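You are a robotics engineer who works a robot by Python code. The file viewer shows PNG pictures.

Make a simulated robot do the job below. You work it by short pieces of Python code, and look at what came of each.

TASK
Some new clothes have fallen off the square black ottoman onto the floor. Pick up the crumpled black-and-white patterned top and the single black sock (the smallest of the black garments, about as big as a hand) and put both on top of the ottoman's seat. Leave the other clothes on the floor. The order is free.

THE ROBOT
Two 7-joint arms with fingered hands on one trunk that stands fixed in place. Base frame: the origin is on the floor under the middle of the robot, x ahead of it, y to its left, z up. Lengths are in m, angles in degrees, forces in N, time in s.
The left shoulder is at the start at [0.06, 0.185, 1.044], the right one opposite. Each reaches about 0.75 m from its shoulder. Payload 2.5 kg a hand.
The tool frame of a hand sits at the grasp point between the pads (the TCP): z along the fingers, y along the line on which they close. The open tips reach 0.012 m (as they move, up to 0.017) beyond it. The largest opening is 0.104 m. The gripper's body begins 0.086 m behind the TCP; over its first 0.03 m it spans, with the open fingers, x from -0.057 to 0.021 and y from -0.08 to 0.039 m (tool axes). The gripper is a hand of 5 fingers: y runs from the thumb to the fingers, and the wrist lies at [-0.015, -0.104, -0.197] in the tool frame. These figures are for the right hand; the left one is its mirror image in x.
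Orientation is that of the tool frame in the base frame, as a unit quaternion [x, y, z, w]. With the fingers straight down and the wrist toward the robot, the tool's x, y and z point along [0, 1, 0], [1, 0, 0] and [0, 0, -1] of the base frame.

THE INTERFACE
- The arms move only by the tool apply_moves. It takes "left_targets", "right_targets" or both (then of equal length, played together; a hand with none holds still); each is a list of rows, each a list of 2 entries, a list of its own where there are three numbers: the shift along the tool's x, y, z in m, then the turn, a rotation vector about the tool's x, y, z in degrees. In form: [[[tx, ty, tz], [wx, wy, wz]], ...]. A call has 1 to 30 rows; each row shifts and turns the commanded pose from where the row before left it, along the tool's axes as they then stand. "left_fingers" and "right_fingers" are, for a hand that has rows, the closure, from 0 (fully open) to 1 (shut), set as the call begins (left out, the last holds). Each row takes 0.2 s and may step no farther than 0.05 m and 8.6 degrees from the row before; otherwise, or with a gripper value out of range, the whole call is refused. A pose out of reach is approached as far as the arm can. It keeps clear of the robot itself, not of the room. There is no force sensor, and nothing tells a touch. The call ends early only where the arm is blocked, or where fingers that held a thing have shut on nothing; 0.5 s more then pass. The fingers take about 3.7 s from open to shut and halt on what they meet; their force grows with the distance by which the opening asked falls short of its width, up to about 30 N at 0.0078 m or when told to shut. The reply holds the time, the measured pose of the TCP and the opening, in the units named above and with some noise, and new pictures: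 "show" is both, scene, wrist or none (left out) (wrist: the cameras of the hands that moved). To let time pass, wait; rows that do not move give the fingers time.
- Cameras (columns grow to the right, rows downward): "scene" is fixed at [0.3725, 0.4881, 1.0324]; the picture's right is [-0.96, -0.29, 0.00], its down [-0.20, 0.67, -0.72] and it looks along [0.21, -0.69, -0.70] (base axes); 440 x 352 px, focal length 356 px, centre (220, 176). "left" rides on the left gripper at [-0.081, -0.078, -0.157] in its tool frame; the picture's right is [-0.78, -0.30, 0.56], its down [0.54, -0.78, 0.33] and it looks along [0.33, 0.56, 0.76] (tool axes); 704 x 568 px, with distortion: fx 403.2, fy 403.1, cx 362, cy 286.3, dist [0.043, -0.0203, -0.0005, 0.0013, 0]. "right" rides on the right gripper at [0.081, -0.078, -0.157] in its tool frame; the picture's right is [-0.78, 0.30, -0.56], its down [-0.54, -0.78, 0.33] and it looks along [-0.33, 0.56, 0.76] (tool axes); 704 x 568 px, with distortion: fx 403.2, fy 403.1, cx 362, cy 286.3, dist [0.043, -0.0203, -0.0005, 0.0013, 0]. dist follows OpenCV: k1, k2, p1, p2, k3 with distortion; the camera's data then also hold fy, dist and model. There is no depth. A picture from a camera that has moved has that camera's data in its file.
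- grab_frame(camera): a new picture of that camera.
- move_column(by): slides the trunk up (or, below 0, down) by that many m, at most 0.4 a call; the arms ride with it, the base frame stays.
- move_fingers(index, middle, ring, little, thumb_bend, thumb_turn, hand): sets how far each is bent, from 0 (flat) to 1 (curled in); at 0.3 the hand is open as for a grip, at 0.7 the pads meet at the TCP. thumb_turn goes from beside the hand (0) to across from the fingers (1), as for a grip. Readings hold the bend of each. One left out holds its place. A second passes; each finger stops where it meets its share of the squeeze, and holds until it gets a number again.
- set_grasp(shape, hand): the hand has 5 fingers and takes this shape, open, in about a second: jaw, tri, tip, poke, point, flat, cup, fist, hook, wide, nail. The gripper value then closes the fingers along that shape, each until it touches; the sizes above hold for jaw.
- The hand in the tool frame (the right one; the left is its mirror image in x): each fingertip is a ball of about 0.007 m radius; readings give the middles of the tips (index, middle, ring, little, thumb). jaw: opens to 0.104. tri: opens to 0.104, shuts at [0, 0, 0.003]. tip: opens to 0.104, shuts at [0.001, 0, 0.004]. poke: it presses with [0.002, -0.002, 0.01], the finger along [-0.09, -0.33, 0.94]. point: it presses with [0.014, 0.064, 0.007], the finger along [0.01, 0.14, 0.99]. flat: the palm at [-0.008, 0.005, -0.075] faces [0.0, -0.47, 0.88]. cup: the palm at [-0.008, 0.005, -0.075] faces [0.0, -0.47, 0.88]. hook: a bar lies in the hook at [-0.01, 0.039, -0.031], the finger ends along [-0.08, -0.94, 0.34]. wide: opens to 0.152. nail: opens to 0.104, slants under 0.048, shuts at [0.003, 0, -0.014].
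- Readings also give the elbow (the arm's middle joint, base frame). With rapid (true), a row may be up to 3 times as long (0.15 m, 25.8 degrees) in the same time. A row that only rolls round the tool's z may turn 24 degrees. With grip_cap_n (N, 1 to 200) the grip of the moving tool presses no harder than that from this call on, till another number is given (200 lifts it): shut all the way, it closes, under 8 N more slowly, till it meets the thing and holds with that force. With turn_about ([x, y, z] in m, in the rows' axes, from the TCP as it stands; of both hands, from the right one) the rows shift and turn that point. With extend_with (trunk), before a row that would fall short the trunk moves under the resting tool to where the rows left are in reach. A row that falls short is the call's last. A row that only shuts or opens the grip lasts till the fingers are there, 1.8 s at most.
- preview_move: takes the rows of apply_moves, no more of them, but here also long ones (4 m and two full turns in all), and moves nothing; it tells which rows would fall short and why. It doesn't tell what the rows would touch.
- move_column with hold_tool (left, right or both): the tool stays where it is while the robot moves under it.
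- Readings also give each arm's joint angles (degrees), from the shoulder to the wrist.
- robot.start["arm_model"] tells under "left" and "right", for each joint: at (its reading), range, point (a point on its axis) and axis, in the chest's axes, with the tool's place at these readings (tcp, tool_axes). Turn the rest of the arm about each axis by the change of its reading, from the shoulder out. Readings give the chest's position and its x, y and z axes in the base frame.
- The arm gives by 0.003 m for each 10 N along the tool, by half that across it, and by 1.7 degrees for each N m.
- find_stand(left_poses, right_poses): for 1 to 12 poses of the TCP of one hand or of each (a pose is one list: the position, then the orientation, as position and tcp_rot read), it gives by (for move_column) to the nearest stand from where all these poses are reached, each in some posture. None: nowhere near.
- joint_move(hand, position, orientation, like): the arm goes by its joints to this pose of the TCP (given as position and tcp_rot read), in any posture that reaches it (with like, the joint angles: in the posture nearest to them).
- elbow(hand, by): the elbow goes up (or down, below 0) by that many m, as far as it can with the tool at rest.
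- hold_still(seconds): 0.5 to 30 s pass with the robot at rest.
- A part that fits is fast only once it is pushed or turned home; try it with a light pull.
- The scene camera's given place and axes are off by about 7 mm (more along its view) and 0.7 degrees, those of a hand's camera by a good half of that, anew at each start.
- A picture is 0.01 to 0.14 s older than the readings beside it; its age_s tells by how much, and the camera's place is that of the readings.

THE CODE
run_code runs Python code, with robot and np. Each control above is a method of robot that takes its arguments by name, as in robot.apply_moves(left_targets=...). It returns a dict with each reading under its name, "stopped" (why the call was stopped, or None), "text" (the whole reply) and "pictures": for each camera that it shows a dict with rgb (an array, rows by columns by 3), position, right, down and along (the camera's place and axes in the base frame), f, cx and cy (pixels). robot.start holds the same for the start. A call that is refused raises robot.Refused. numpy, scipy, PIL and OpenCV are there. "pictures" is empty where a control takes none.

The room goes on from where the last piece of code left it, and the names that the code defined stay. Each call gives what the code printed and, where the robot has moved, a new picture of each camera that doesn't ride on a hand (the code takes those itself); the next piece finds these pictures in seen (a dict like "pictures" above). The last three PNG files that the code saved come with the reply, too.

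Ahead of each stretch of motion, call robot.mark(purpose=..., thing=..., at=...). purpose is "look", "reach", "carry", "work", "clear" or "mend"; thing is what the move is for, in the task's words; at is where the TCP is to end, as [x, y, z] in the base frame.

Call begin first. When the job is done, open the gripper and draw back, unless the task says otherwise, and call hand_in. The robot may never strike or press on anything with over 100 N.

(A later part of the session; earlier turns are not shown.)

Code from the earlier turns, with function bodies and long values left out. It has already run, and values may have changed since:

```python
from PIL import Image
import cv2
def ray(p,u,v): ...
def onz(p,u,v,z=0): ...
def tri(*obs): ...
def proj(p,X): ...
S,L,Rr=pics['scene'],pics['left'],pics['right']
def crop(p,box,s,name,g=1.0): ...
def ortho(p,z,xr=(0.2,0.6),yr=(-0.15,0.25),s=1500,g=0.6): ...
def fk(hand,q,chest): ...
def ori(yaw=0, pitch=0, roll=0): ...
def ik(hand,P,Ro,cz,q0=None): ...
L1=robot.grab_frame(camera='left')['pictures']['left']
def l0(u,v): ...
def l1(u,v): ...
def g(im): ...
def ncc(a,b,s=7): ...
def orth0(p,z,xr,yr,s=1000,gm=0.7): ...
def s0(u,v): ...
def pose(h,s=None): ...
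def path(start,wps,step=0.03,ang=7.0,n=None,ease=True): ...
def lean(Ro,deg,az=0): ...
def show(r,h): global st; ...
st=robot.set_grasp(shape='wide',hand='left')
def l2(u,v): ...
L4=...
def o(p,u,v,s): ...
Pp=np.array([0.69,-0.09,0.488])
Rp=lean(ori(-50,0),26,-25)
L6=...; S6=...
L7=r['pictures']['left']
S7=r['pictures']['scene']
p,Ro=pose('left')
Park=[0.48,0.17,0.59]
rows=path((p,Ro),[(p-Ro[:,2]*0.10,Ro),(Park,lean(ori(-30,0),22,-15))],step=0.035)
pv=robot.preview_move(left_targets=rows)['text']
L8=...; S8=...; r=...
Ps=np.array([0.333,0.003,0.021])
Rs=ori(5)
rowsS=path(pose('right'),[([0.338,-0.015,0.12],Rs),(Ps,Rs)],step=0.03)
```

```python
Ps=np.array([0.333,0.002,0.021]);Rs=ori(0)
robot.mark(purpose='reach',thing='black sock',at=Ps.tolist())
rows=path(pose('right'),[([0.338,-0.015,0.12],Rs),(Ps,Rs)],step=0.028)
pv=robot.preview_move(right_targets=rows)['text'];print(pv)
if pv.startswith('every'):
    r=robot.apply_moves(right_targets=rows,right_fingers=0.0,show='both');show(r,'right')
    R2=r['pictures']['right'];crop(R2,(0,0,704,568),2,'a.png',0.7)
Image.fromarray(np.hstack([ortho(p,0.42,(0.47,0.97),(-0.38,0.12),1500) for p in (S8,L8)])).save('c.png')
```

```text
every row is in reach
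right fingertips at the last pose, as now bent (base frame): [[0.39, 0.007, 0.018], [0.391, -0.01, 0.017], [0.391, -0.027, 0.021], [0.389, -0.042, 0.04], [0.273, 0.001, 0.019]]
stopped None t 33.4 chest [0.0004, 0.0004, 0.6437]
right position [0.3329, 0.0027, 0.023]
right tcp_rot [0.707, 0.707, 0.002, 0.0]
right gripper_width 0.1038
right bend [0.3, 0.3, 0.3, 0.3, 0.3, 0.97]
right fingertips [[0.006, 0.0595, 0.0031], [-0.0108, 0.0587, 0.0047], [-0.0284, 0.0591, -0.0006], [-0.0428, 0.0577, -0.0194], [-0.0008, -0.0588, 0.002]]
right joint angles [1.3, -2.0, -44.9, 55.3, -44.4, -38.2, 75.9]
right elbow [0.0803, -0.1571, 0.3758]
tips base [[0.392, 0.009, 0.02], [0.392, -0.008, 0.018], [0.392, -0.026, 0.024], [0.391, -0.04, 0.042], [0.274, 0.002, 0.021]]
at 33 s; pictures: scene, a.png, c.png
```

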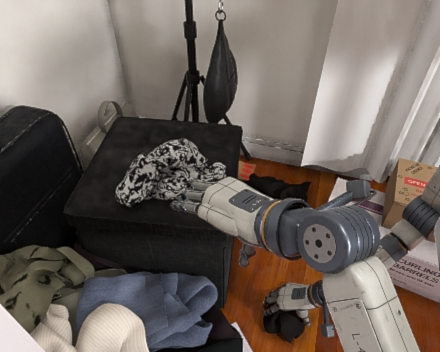

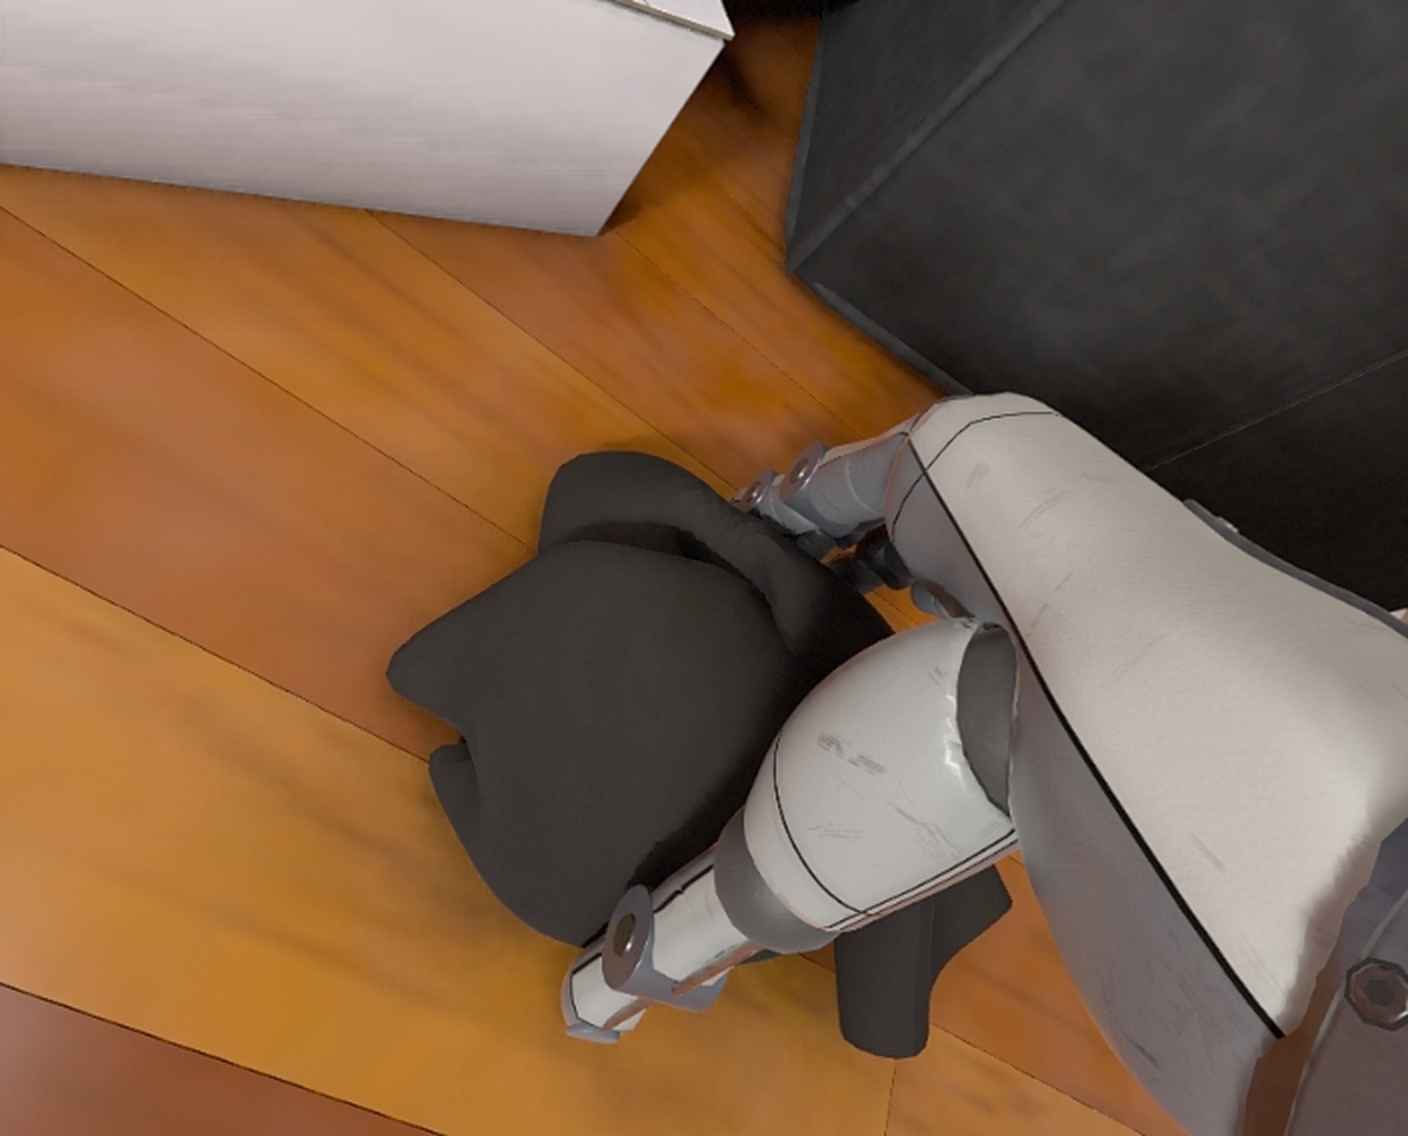

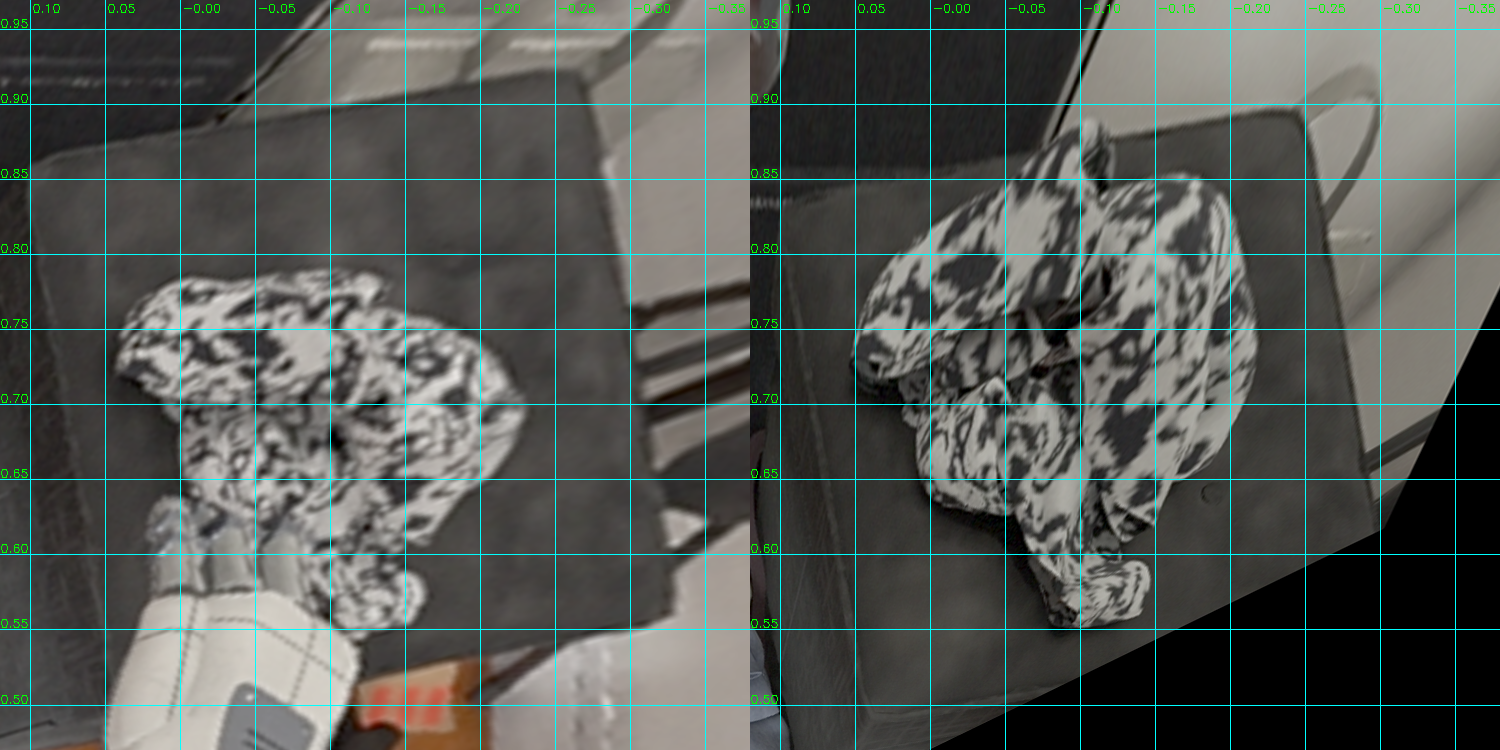

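```python
r=robot.apply_moves(right_targets=[[[0,0,0],[0,0,0]]]*2,right_fingers=1.0,grip_cap_n=20,show='wrist');show(r,'right')
R3=r['pictures']['right'];crop(R3,(0,0,704,568),2,'a.png',0.7)
print('bag ring',tri((S,220,15),(Rr,597,222)), 'bag low',tri(o(L6,1260,200,2),o(S6,640,360,3)))
Pq=np.array([0.65,-0.237,0.44])
for yaw,ln in ((-45,10),(-60,12),(-30,10),(50,10),(70,12)):
    Rq=lean(ori(yaw,0),ln,0)
    print(yaw,ln,ik('right',Pq,Rq,0.644,st['right_joint angles']))
    rows=path(pose('right'),[([0.34,-0.02,0.13],Rs),([0.43,-0.20,0.50],lean(ori(yaw*0.6),ln)),([0.62,-0.235,0.52],Rq),(Pq,Rq)],step=0.035)
    print(len(rows),robot.preview_move(right_targets=rows)['text'])
```

```text
stopped None t 38.1 chest [0.0003, 0.0004, 0.6437]
right position [0.3329, 0.0027, 0.0232]
right tcp_rot [0.706, 0.708, 0.001, 0.002]
right gripper_width 0.0141
right bend [0.65, 0.67, 0.7, 0.7, 0.58, 1.0]
right fingertips [[0.0057, 0.0152, 0.003], [-0.012, 0.0088, 0.0055], [-0.0275, 0.008, 0.0017], [-0.0427, 0.0091, -0.0125], [-0.0011, -0.0212, 0.0025]]
right joint angles [1.3, -1.9, -45.0, 55.4, -44.2, -38.2, 75.6]
right elbow [0.0803, -0.1598, 0.3733]
tips base [[0.348, 0.008, 0.02], [0.342, -0.009, 0.018], [0.341, -0.025, 0.022], [0.342, -0.04, 0.036], [0.312, 0.002, 0.021]]
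bag ring (array([ 0.66 , -0.451,  0.672]), [0.0052, 0.0052]) bag low (array([ 0.649, -0.323,  0.413]), [0.0132, 0.0132])
-45 10 (array([ 57.,   6., -13.,  63., -15., -85.,  51.]), 0.0, array([ 0.3 , -0.21,  0.51]), array([ 0.53, -0.17,  0.62]))
25 every row is in reach
right fingertips at the last pose, as now bent (base frame): [[0.665, -0.244, 0.435], [0.653, -0.248, 0.429], [0.635, -0.263, 0.432], [0.621, -0.272, 0.443], [0.638, -0.222, 0.43]]
-60 12 (array([ 60.,   2., -12.,  56., -24., -88.,  65.]), 0.0, array([ 0.3 , -0.19,  0.53]), array([ 0.55, -0.15,  0.62]))
25 every row is in reach
right fingertips at the last pose, as now bent (base frame): [[0.663, -0.247, 0.435], [0.65, -0.249, 0.428], [0.629, -0.258, 0.43], [0.614, -0.264, 0.44], [0.643, -0.219, 0.431]]
-30 10 (array([ 54.,  12., -16.,  69.,  -2., -81.,  38.]), 0.0, array([ 0.29, -0.24,  0.51]), array([ 0.52, -0.2 ,  0.62]))
25 every row is in reach
right fingertips at the last pose, as now bent (base frame): [[0.666, -0.24, 0.435], [0.655, -0.248, 0.429], [0.641, -0.266, 0.433], [0.631, -0.278, 0.444], [0.634, -0.226, 0.429]]
50 10 (array([ 72.,  16.,   1.,  32.,  40., -78., -66.]), 0.0, array([ 0.31, -0.26,  0.58]), array([ 0.56, -0.33,  0.62]))
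25 every row is in reach
right fingertips at the last pose, as now bent (base frame): [[0.654, -0.225, 0.433], [0.661, -0.238, 0.43], [0.675, -0.253, 0.439], [0.684, -0.264, 0.453], [0.635, -0.254, 0.43]]
70 12 (array([ 84.,  15.,  14.,   9.,  29., -79., -94.]), 0.009, array([ 0.32, -0.26,  0.64]), array([ 0.57, -0.33,  0.63]))
25 right hand would fall short: row 23, 24 (row 23: the arm is stretched; short by 0.015 m and 0.0 degrees; no clear posture reaches the last pose from here; it does with the tool turned by [-10.0, -28.0, -2.0] degrees about the base axes; with extend_with the robot looks for a place from which the rows are in reach)
right fingertips at the last pose, as now bent (base frame): [[0.649, -0.225, 0.432], [0.66, -0.235, 0.43], [0.678, -0.244, 0.44], [0.689, -0.251, 0.456], [0.641, -0.259, 0.431]]
at 39 s; pictures: scene, a.png
```

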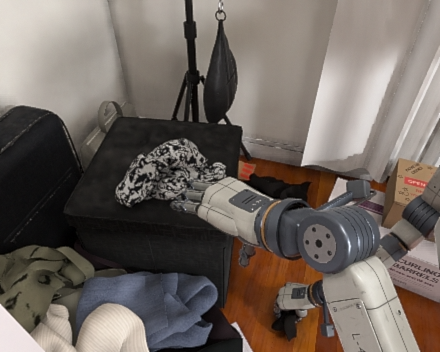

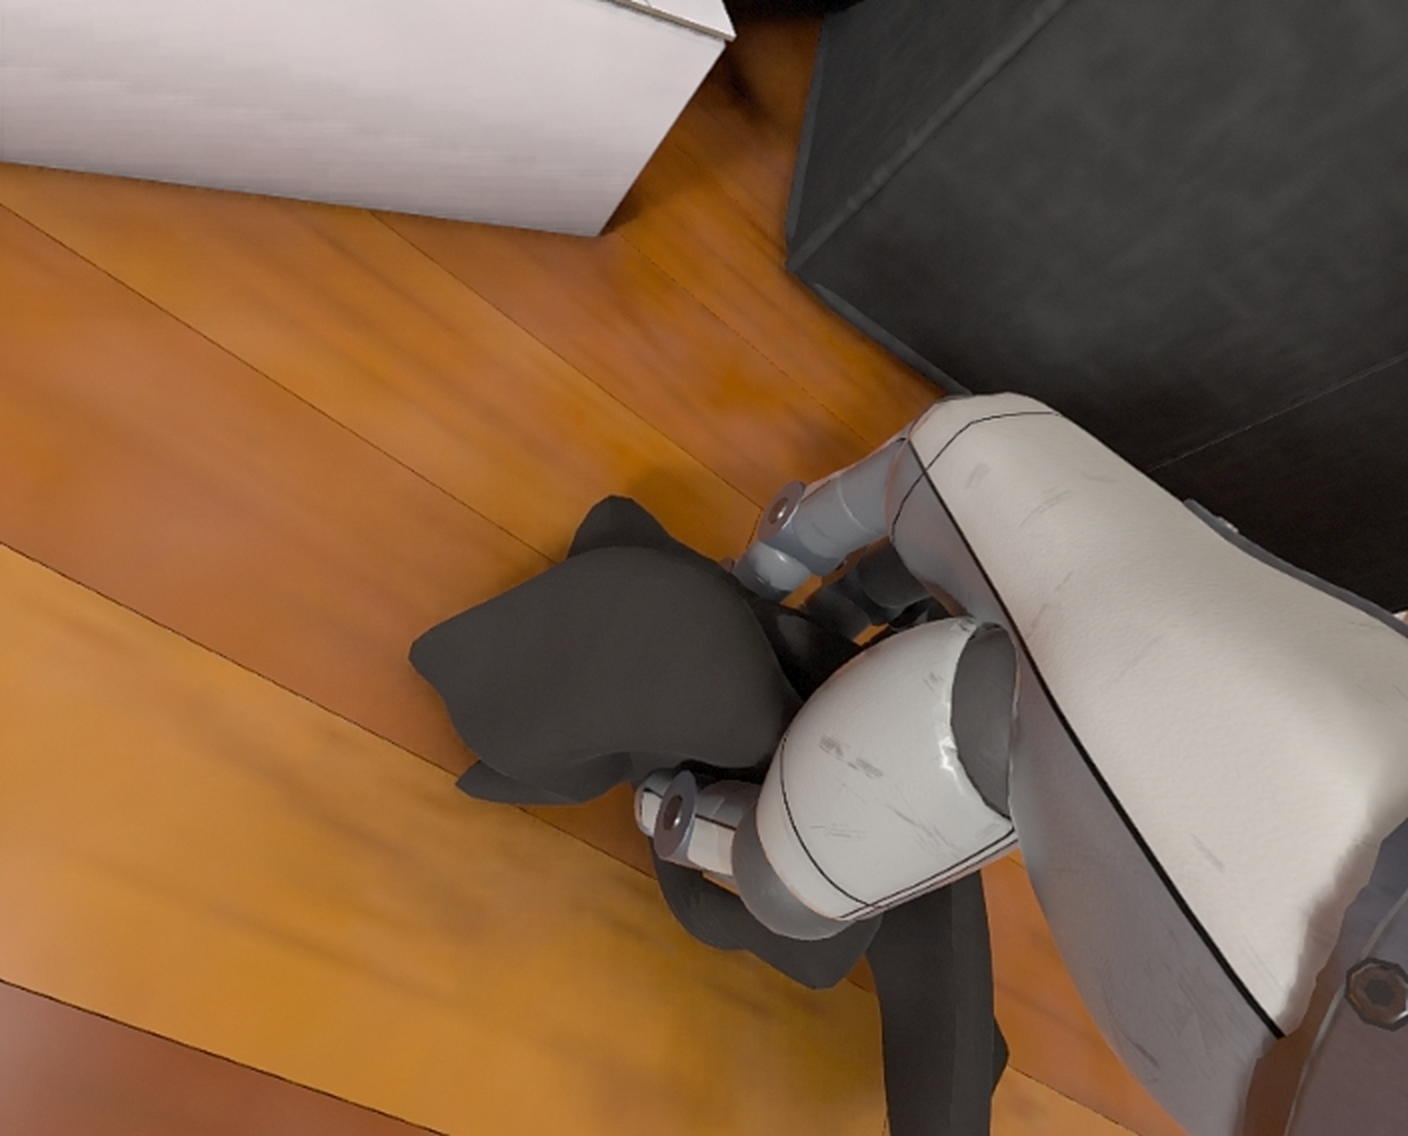

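```python
Pq=np.array([0.675,-0.237,0.435]);Rq=lean(ori(-55,0),12,0)
robot.mark(purpose='carry',thing='black sock',at=Pq.tolist())
wps=[([0.34,-0.02,0.13],Rs),([0.44,-0.20,0.50],lean(ori(-35),12)),([0.65,-0.235,0.52],Rq)]
pv=robot.preview_move(right_targets=path(pose('right'),wps+[(Pq,Rq)],step=0.035))['text'];print(pv)
if pv.startswith('every'):
    r=robot.apply_moves(right_targets=path(pose('right'),wps,step=0.03),show='both');show(r,'right')
    R4=r['pictures']['right'];crop(R4,(0,0,704,568),2,'a.png',0.6)
    S9=r['pictures']['scene'];crop(S9,(40,30,300,250),5,'b.png',0.55)
    L9=robot.grab_frame(camera='left')['pictures']['left'];crop(L9,(354,0,704,330),3,'c.png',0.55)
```

```text
every row is in reach
right fingertips at the last pose, as now bent (base frame): [[0.689, -0.246, 0.431], [0.676, -0.248, 0.424], [0.656, -0.259, 0.426], [0.641, -0.267, 0.436], [0.666, -0.219, 0.426]]
stopped None t 46.2 chest [-0.0008, 0.0006, 0.6458]
right position [0.6501, -0.2361, 0.5166]
right tcp_rot [0.949, 0.299, 0.096, 0.03]
right gripper_width 0.0094
right bend [0.68, 0.65, 0.7, 0.72, 0.59, 1.0]
right fingertips [[0.0057, 0.0119, 0.0029], [-0.0068, 0.0077, 0.0082], [-0.0283, 0.0051, 0.0021], [-0.0415, 0.0028, -0.0124], [-0.0036, -0.0208, 0.0036]]
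right joint angles [93.5, 24.8, -84.9, 57.2, 45.9, -86.3, 89.3]
right elbow [0.3133, -0.2799, 0.6641]
tips base [[0.662, -0.243, 0.516], [0.651, -0.246, 0.508], [0.631, -0.256, 0.51], [0.616, -0.262, 0.522], [0.636, -0.221, 0.51]]
at 47 s; pictures: scene, a.png, b.png, c.png
```

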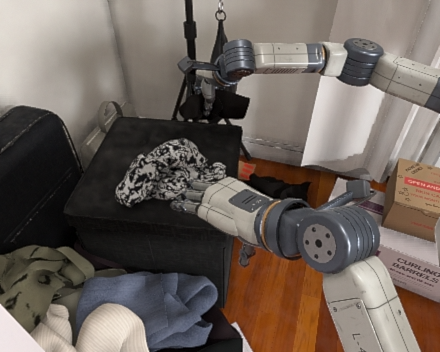

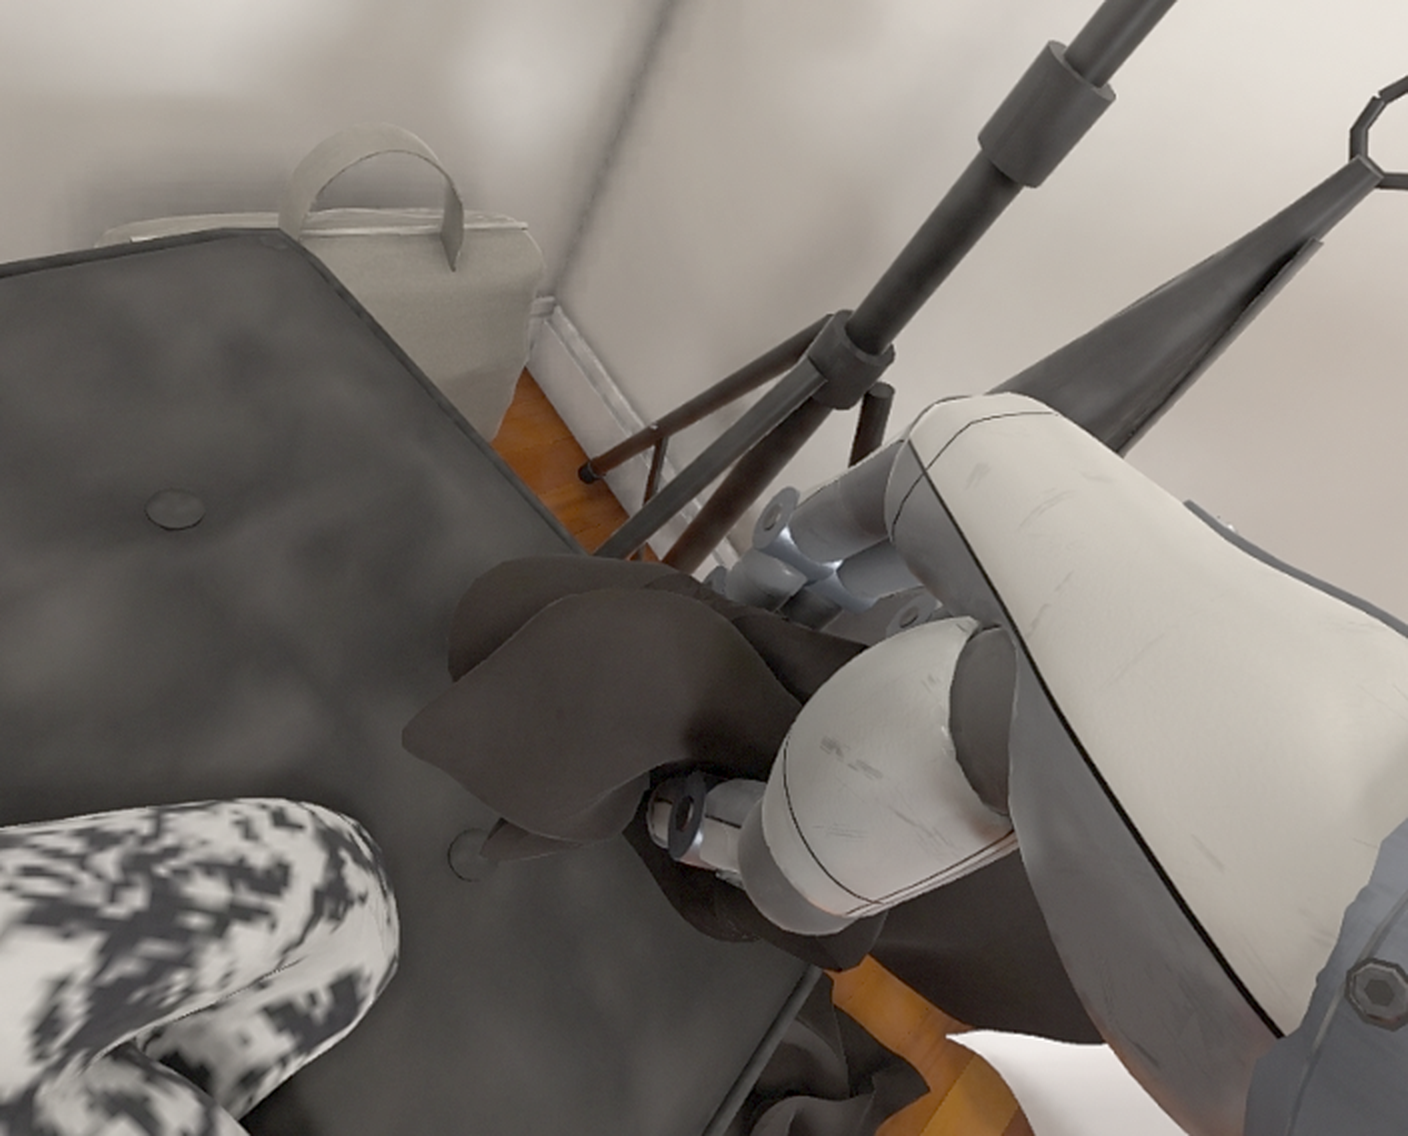

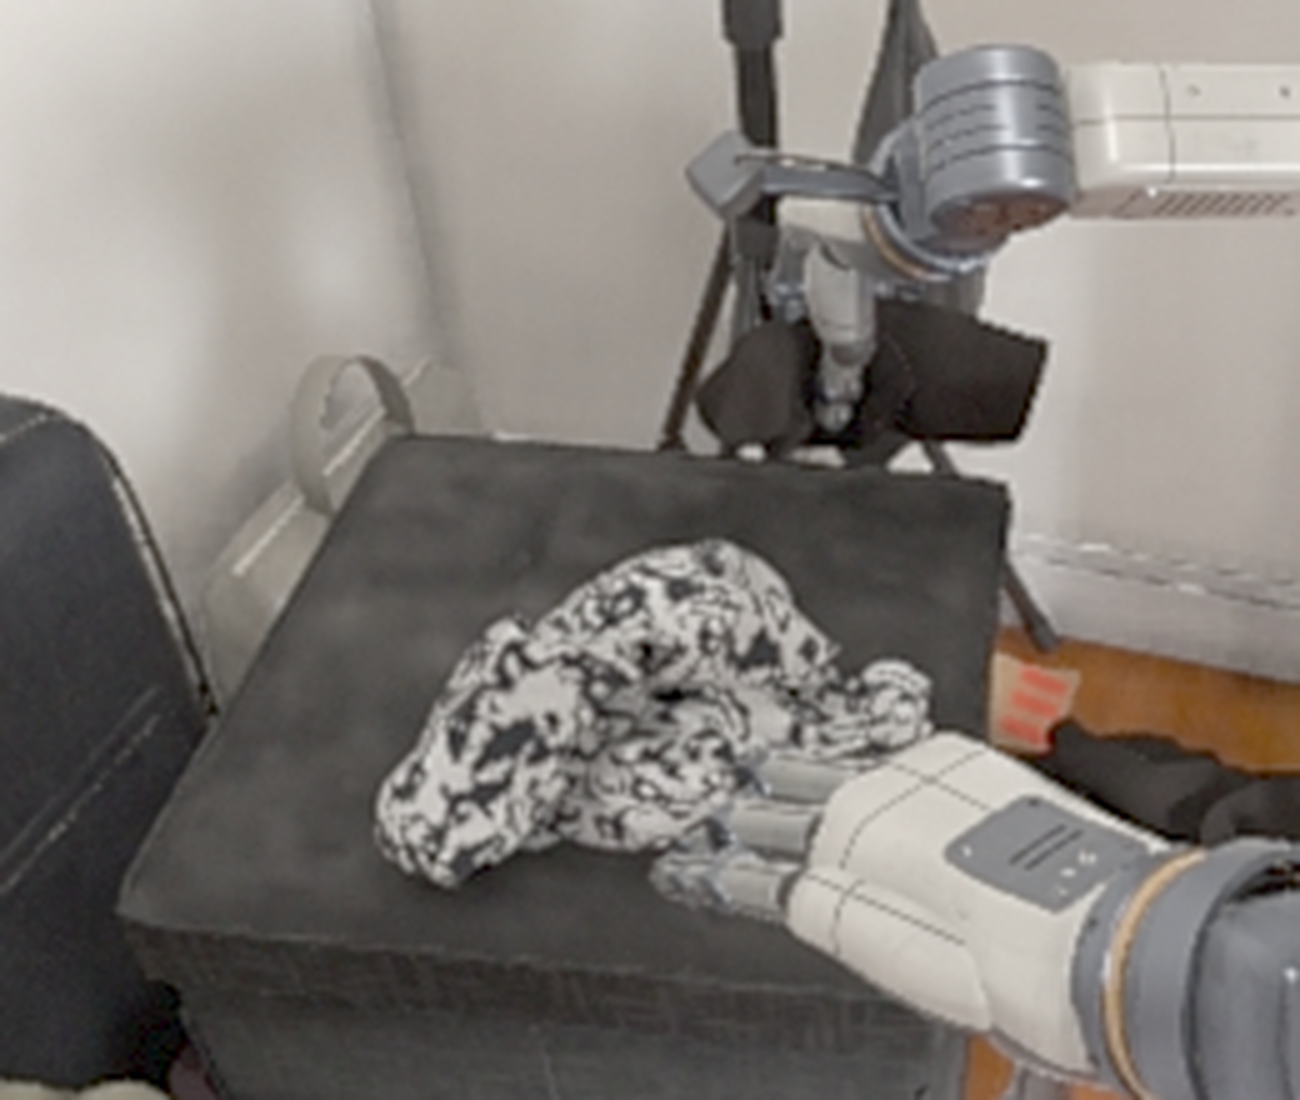

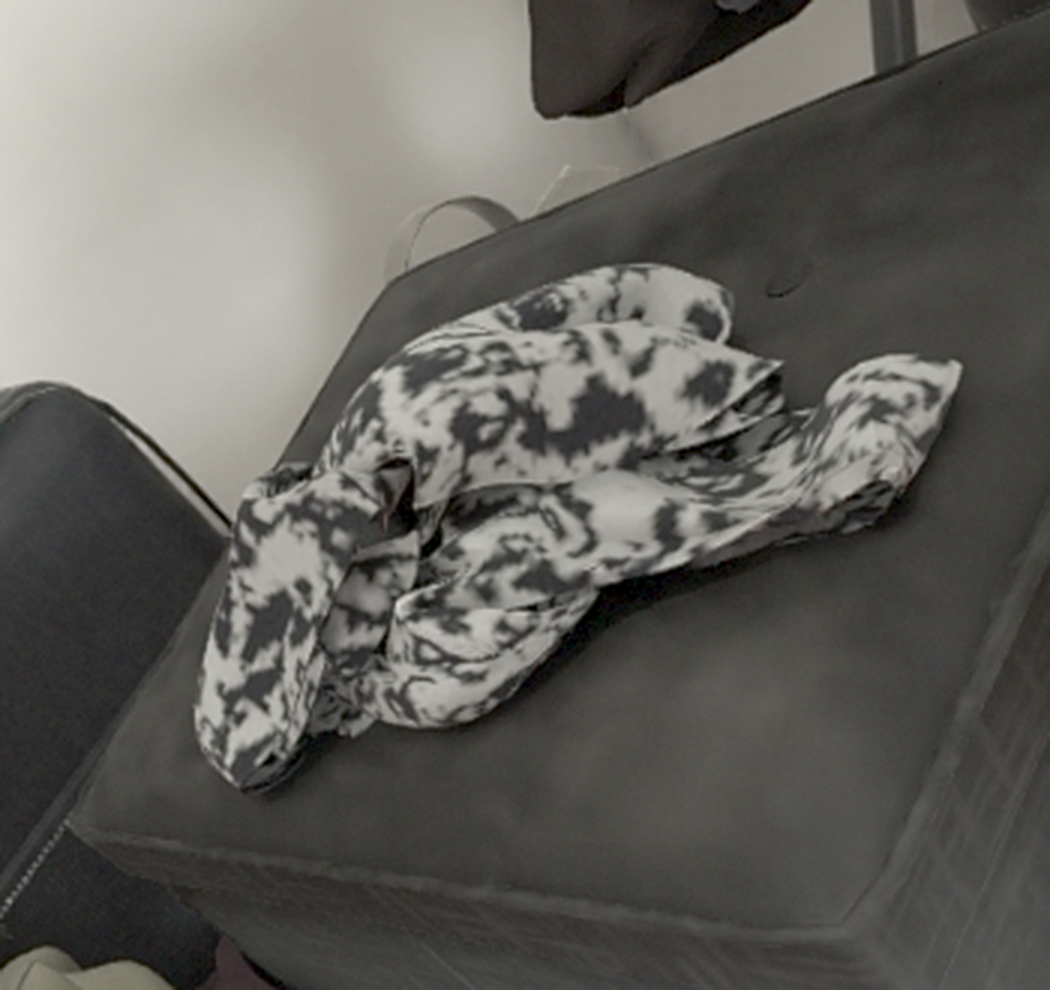

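```python
def s9(u,v): return (S9,40+(u+.5)/5-.5,30+(v+.5)/5-.5)
print('button near',tri(o(R4,470,853,2),o(L6,1157,483,2),(Rr,280,207)))
print('button far',tri(o(R4,175,510,2),(Rr,306,130)))
print('D',tri(o(R4,280,231,2),o(L6,750,484,2),(Rr,374,124)))
print('flap',tri(o(R4,1100,1042,2),s9(1018,440)),'tip',tri(o(R4,403,740,2),s9(725,450)))
print('toplump',tri(o(R4,360,830,2),s9(725,545)),tri(o(R4,360,830,2),o(L7,1060,505,2)))
Image.fromarray(np.hstack([ortho(R4,z,(0.5,0.95),(-0.36,-0.05),2000) for z in (0.41,0.45,0.51)])).save('c.png')
for x,ln in ((0.70,12),(0.70,17),(0.71,20)):
    Pq=np.array([x,-0.232,0.44]);Rq=lean(ori(-55,0),ln,0)
    print(x,ln,ik('right',Pq,Rq,0.644,st['right_joint angles']))
    print(robot.preview_move(right_targets=path(pose('right'),[([x-0.008,-0.233,0.485],Rq),(Pq,Rq)],step=0.02))['text'])
```

```text
button near (array([ 0.666, -0.21 ,  0.394]), [0.0018, 0.0021, 0.002])
button far (array([ 0.827, -0.185,  0.381]), [0.0011, 0.0011])
D (array([ 0.941, -0.272,  0.394]), [0.0027, 0.0017, 0.0043])
flap (array([ 0.539, -0.276,  0.5  ]), [0.0104, 0.0104]) tip (array([ 0.672, -0.171,  0.526]), [0.0065, 0.0065])
toplump (array([ 0.674, -0.171,  0.467]), [0.0045, 0.0045]) (array([ 0.683, -0.186,  0.418]), [0.0076, 0.0076])
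0.7 12 (array([ 87.,   5., -86.,  18.,  45., -66.,  80.]), 0.0, array([ 0.33, -0.19,  0.63]), array([ 0.59, -0.16,  0.62]))
every row is in reach
right fingertips at the last pose, as now bent (base frame): [[0.714, -0.239, 0.439], [0.703, -0.243, 0.431], [0.682, -0.253, 0.433], [0.667, -0.259, 0.444], [0.687, -0.218, 0.433]]
0.7 17 (array([ 85.,  15., -88.,  37.,  40., -68.,  93.]), 0.0, array([ 0.33, -0.23,  0.62]), array([ 0.57, -0.16,  0.61]))
every row is in reach
right fingertips at the last pose, as now bent (base frame): [[0.714, -0.239, 0.44], [0.703, -0.243, 0.432], [0.683, -0.253, 0.432], [0.667, -0.259, 0.441], [0.688, -0.218, 0.432]]
0.71 20 (array([ 85.,  14., -88.,  35.,  38., -65.,  95.]), 0.0, array([ 0.33, -0.23,  0.62]), array([ 0.57, -0.16,  0.6 ]))
every row is in reach
right fingertips at the last pose, as now bent (base frame): [[0.724, -0.239, 0.441], [0.714, -0.243, 0.432], [0.693, -0.253, 0.431], [0.677, -0.259, 0.439], [0.698, -0.218, 0.431]]
at 47 s; pictures: scene, c.png
```

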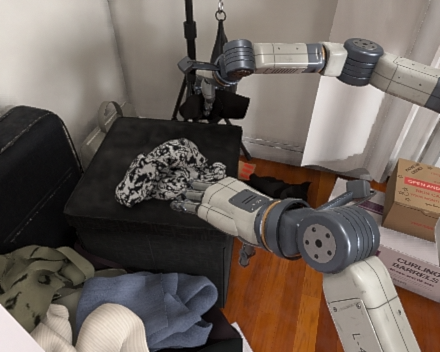

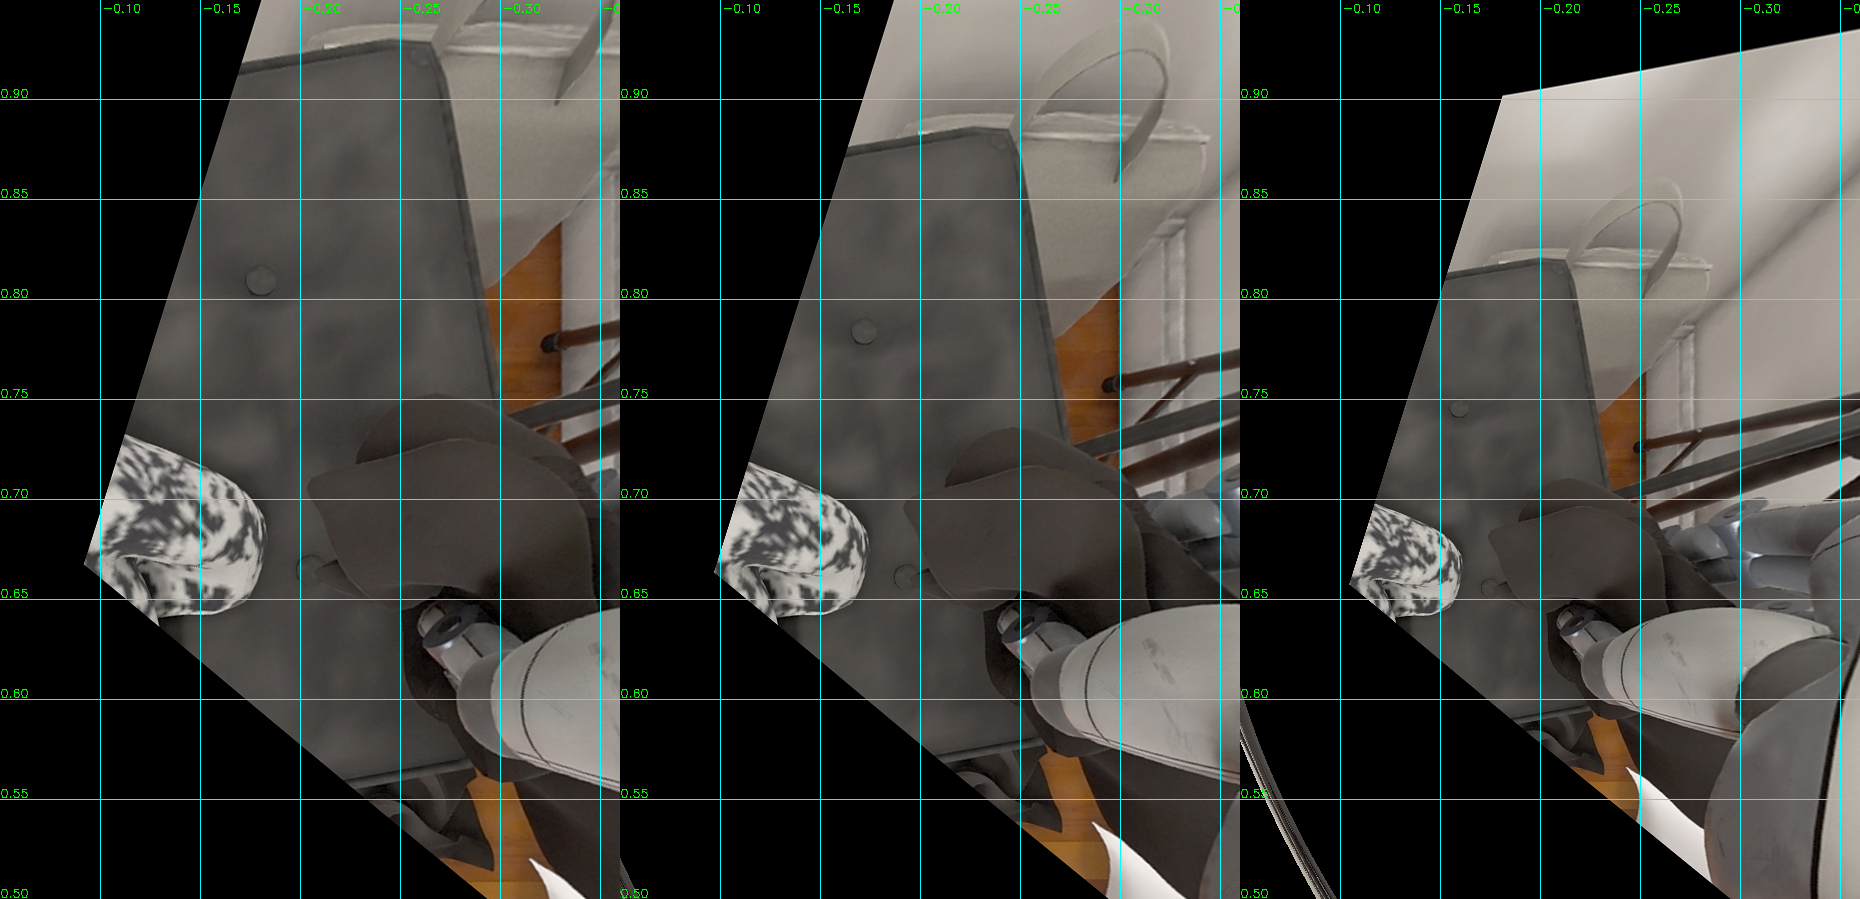

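```python
Pq=np.array([0.712,-0.228,0.433]);Rq=lean(ori(-58,0),18,0)
robot.mark(purpose='carry',thing='black sock',at=Pq.tolist())
rows=path(pose('right'),[([0.704,-0.229,0.485],Rq),(Pq,Rq)],step=0.02)
pv=robot.preview_move(right_targets=rows)['text'];print(pv)
if pv.startswith('every'):
    r=robot.apply_moves(right_targets=rows,show='both');show(r,'right')
    crop(r['pictures']['scene'],(40,30,300,250),4,'c.png',0.55)
    if r['stopped'] is None and np.linalg.norm(pose('right')[0]-Pq)<0.01:
        robot.mark(purpose='clear',thing='black sock',at=[0.48,-0.24,0.58])
        r=robot.apply_moves(right_targets=[[[0,0,0],[0,0,0]]],right_fingers=0.2,show='both');show(r,'right')
        R5=r['pictures']['right'];crop(R5,(0,0,704,568),2,'a.png',0.6)
        crop(robot.grab_frame(camera='left')['pictures']['left'],(354,0,704,330),3,'b.png',0.55)
```

```text
every row is in reach
right fingertips at the last pose, as now bent (base frame): [[0.725, -0.236, 0.433], [0.715, -0.239, 0.425], [0.694, -0.248, 0.424], [0.677, -0.254, 0.433], [0.701, -0.213, 0.425]]
stopped None t 48.4 chest [-0.001, 0.0006, 0.6459]
right position [0.7149, -0.2279, 0.4348]
right tcp_rot [0.949, 0.274, 0.151, 0.043]
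right gripper_width 0.0085
right bend [0.68, 0.65, 0.7, 0.72, 0.62, 1.0]
right fingertips [[0.0064, 0.0122, 0.0032], [-0.0057, 0.0083, 0.0083], [-0.0283, 0.0051, 0.0021], [-0.0415, 0.0028, -0.0124], [-0.005, -0.0206, 0.0032]]
right joint angles [84.4, 2.8, -84.2, 13.9, 39.3, -60.8, 87.8]
right elbow [0.3294, -0.1774, 0.6202]
tips base [[0.727, -0.235, 0.435], [0.717, -0.238, 0.427], [0.695, -0.247, 0.426], [0.679, -0.252, 0.436], [0.701, -0.213, 0.427]]
stopped None t 49.7 chest [-0.0008, 0.0006, 0.6458]
right position [0.7134, -0.2282, 0.4316]
right tcp_rot [0.949, 0.273, 0.151, 0.044]
right gripper_width 0.0821
right bend [0.38, 0.38, 0.38, 0.38, 0.39, 0.98]
right fingertips [[0.0063, 0.049, 0.0044], [-0.0109, 0.0484, 0.0039], [-0.0271, 0.0487, 0.0], [-0.0424, 0.0499, -0.015], [0.0005, -0.0506, 0.0031]]
right joint angles [84.1, 4.0, -84.5, 16.4, 39.0, -61.7, 89.0]
right elbow [0.3315, -0.1873, 0.6218]
tips base [[0.745, -0.266, 0.437], [0.73, -0.275, 0.433], [0.716, -0.284, 0.433], [0.7, -0.293, 0.443], [0.689, -0.185, 0.42]]
at 50 s; pictures: scene, c.png, a.png, b.png
```

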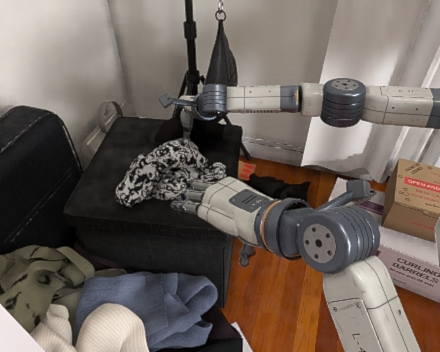

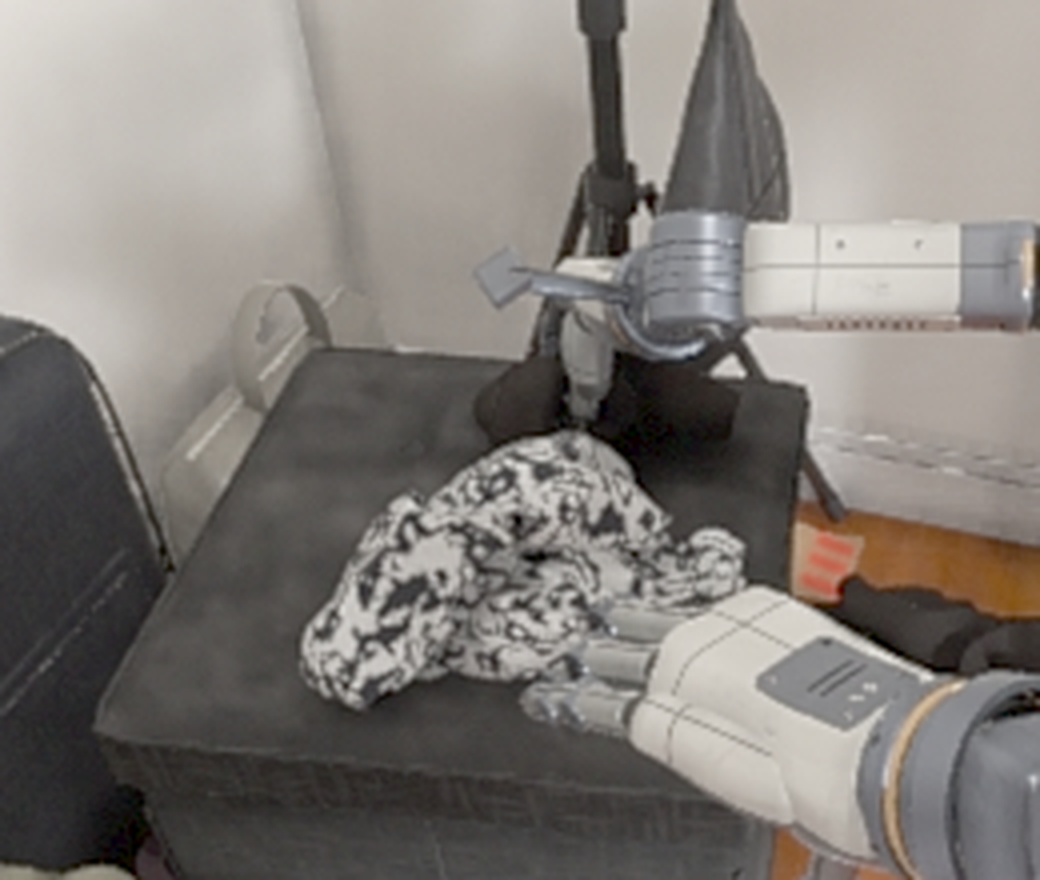

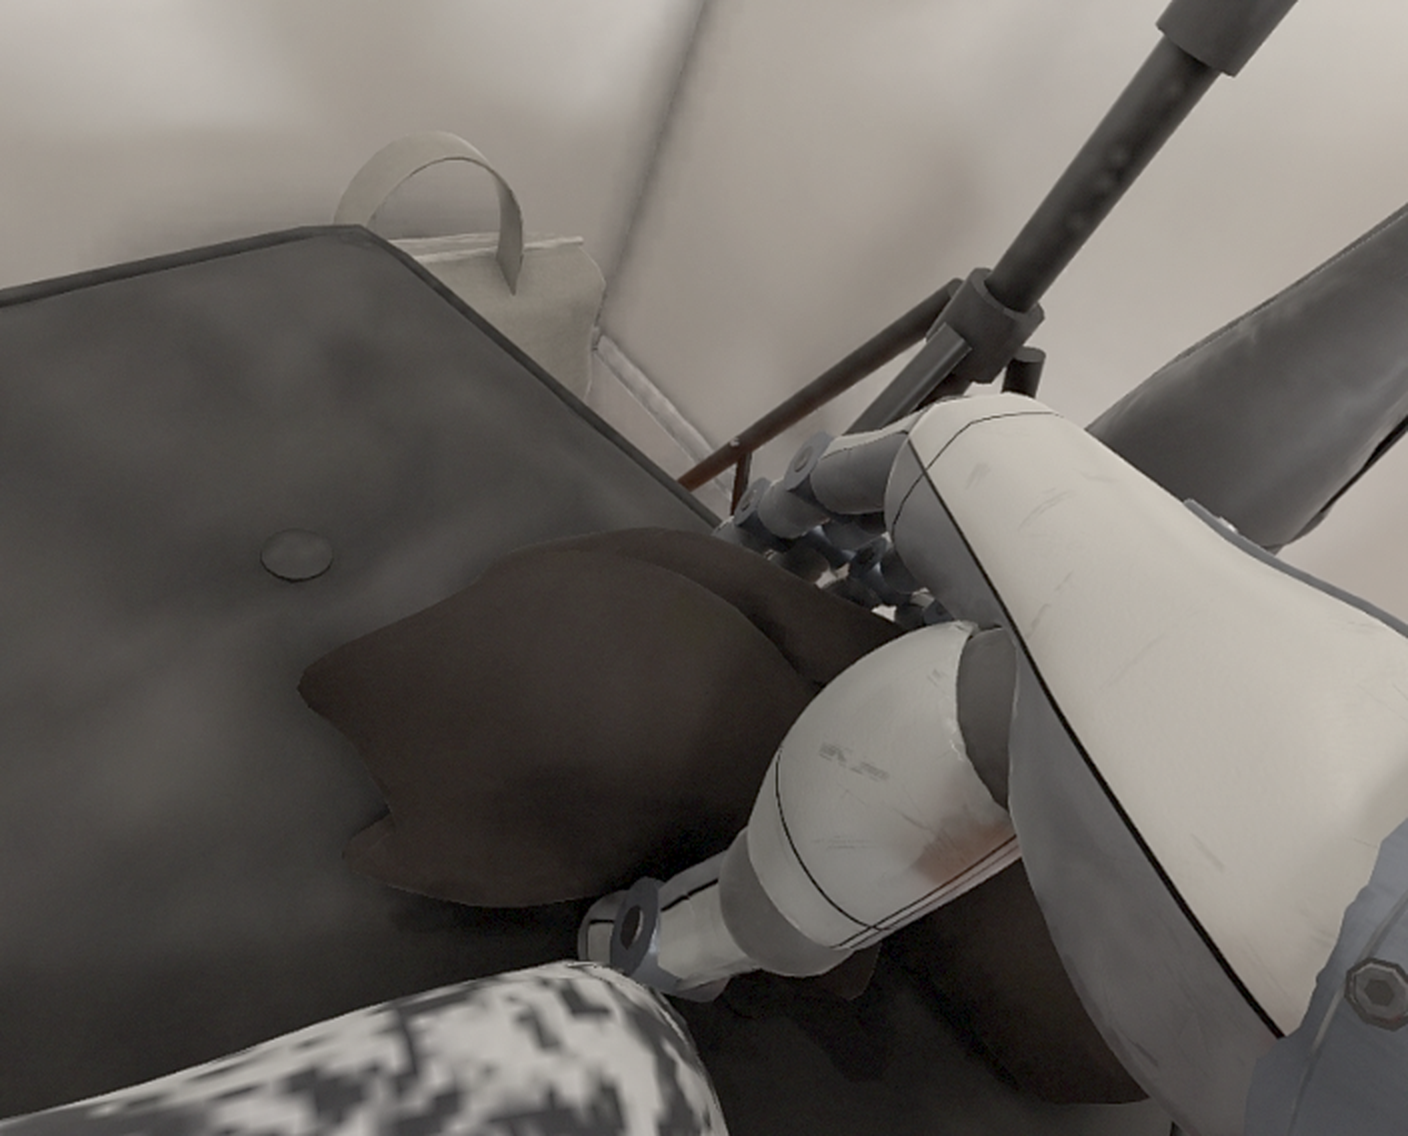

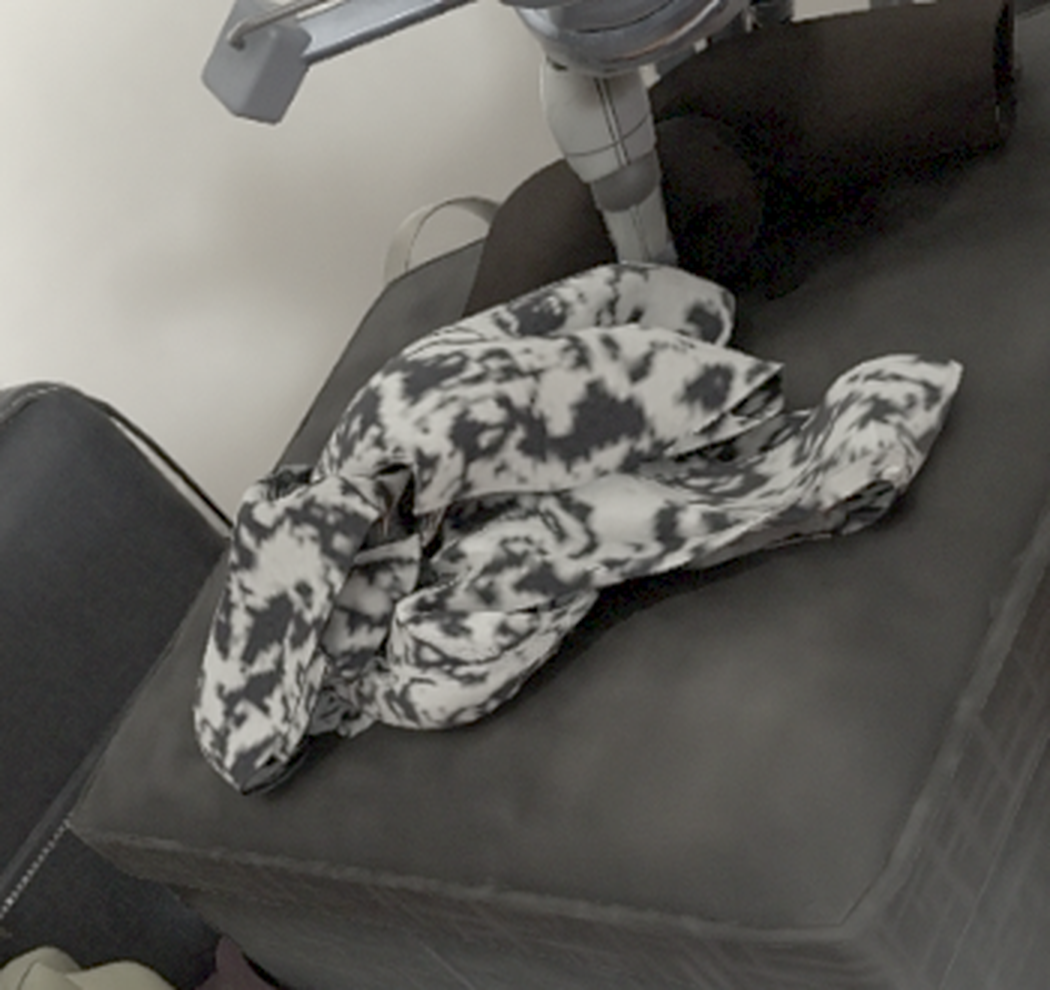

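```python
p,Ro=pose('right')
robot.mark(purpose='clear',thing='black sock',at=[0.48,-0.24,0.58])
rows=path((p,Ro),[(p+[-0.022,0,0.10],Ro),([0.48,-0.24,0.58],lean(ori(-15,0),15,0))],step=0.028)
pv=robot.preview_move(right_targets=rows)['text'];print(pv)
if pv.startswith('every'):
    r=robot.apply_moves(right_targets=rows,right_fingers=0.08,show='both');show(r,'right')
    R6=r['pictures']['right'];crop(R6,(0,0,704,568),2,'a.png',0.6)
    S10=r['pictures']['scene'];crop(S10,(0,0,440,352),3,'b.png',0.6)
    Image.fromarray(np.hstack([S['rgb'],S10['rgb'],cv2.absdiff(S['rgb'],S10['rgb'])])).resize((1980,528)).save('c.png')
```

```text
every row is in reach
right fingertips at the last pose, as now bent (base frame): [[0.528, -0.247, 0.59], [0.523, -0.263, 0.588], [0.519, -0.279, 0.591], [0.512, -0.295, 0.605], [0.434, -0.227, 0.565]]
stopped None t 52.9 chest [-0.0, -0.0003, 0.6432]
right position [0.4804, -0.2407, 0.5811]
right tcp_rot [0.787, 0.603, 0.101, 0.079]
right gripper_width 0.0959
right bend [0.33, 0.33, 0.33, 0.35, 0.33, 0.98]
right fingertips [[0.0063, 0.0553, 0.004], [-0.0109, 0.0549, 0.0046], [-0.0275, 0.0547, 0.0003], [-0.0424, 0.0536, -0.0173], [0.0, -0.056, 0.0039]]
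right joint angles [100.5, 67.5, -78.4, 122.6, 57.9, -84.3, 69.7]
right elbow [0.1795, -0.4264, 0.6676]
tips base [[0.535, -0.249, 0.591], [0.53, -0.266, 0.589], [0.525, -0.281, 0.593], [0.515, -0.296, 0.608], [0.429, -0.226, 0.564]]
at 53 s; pictures: scene, a.png, b.png, c.png
```

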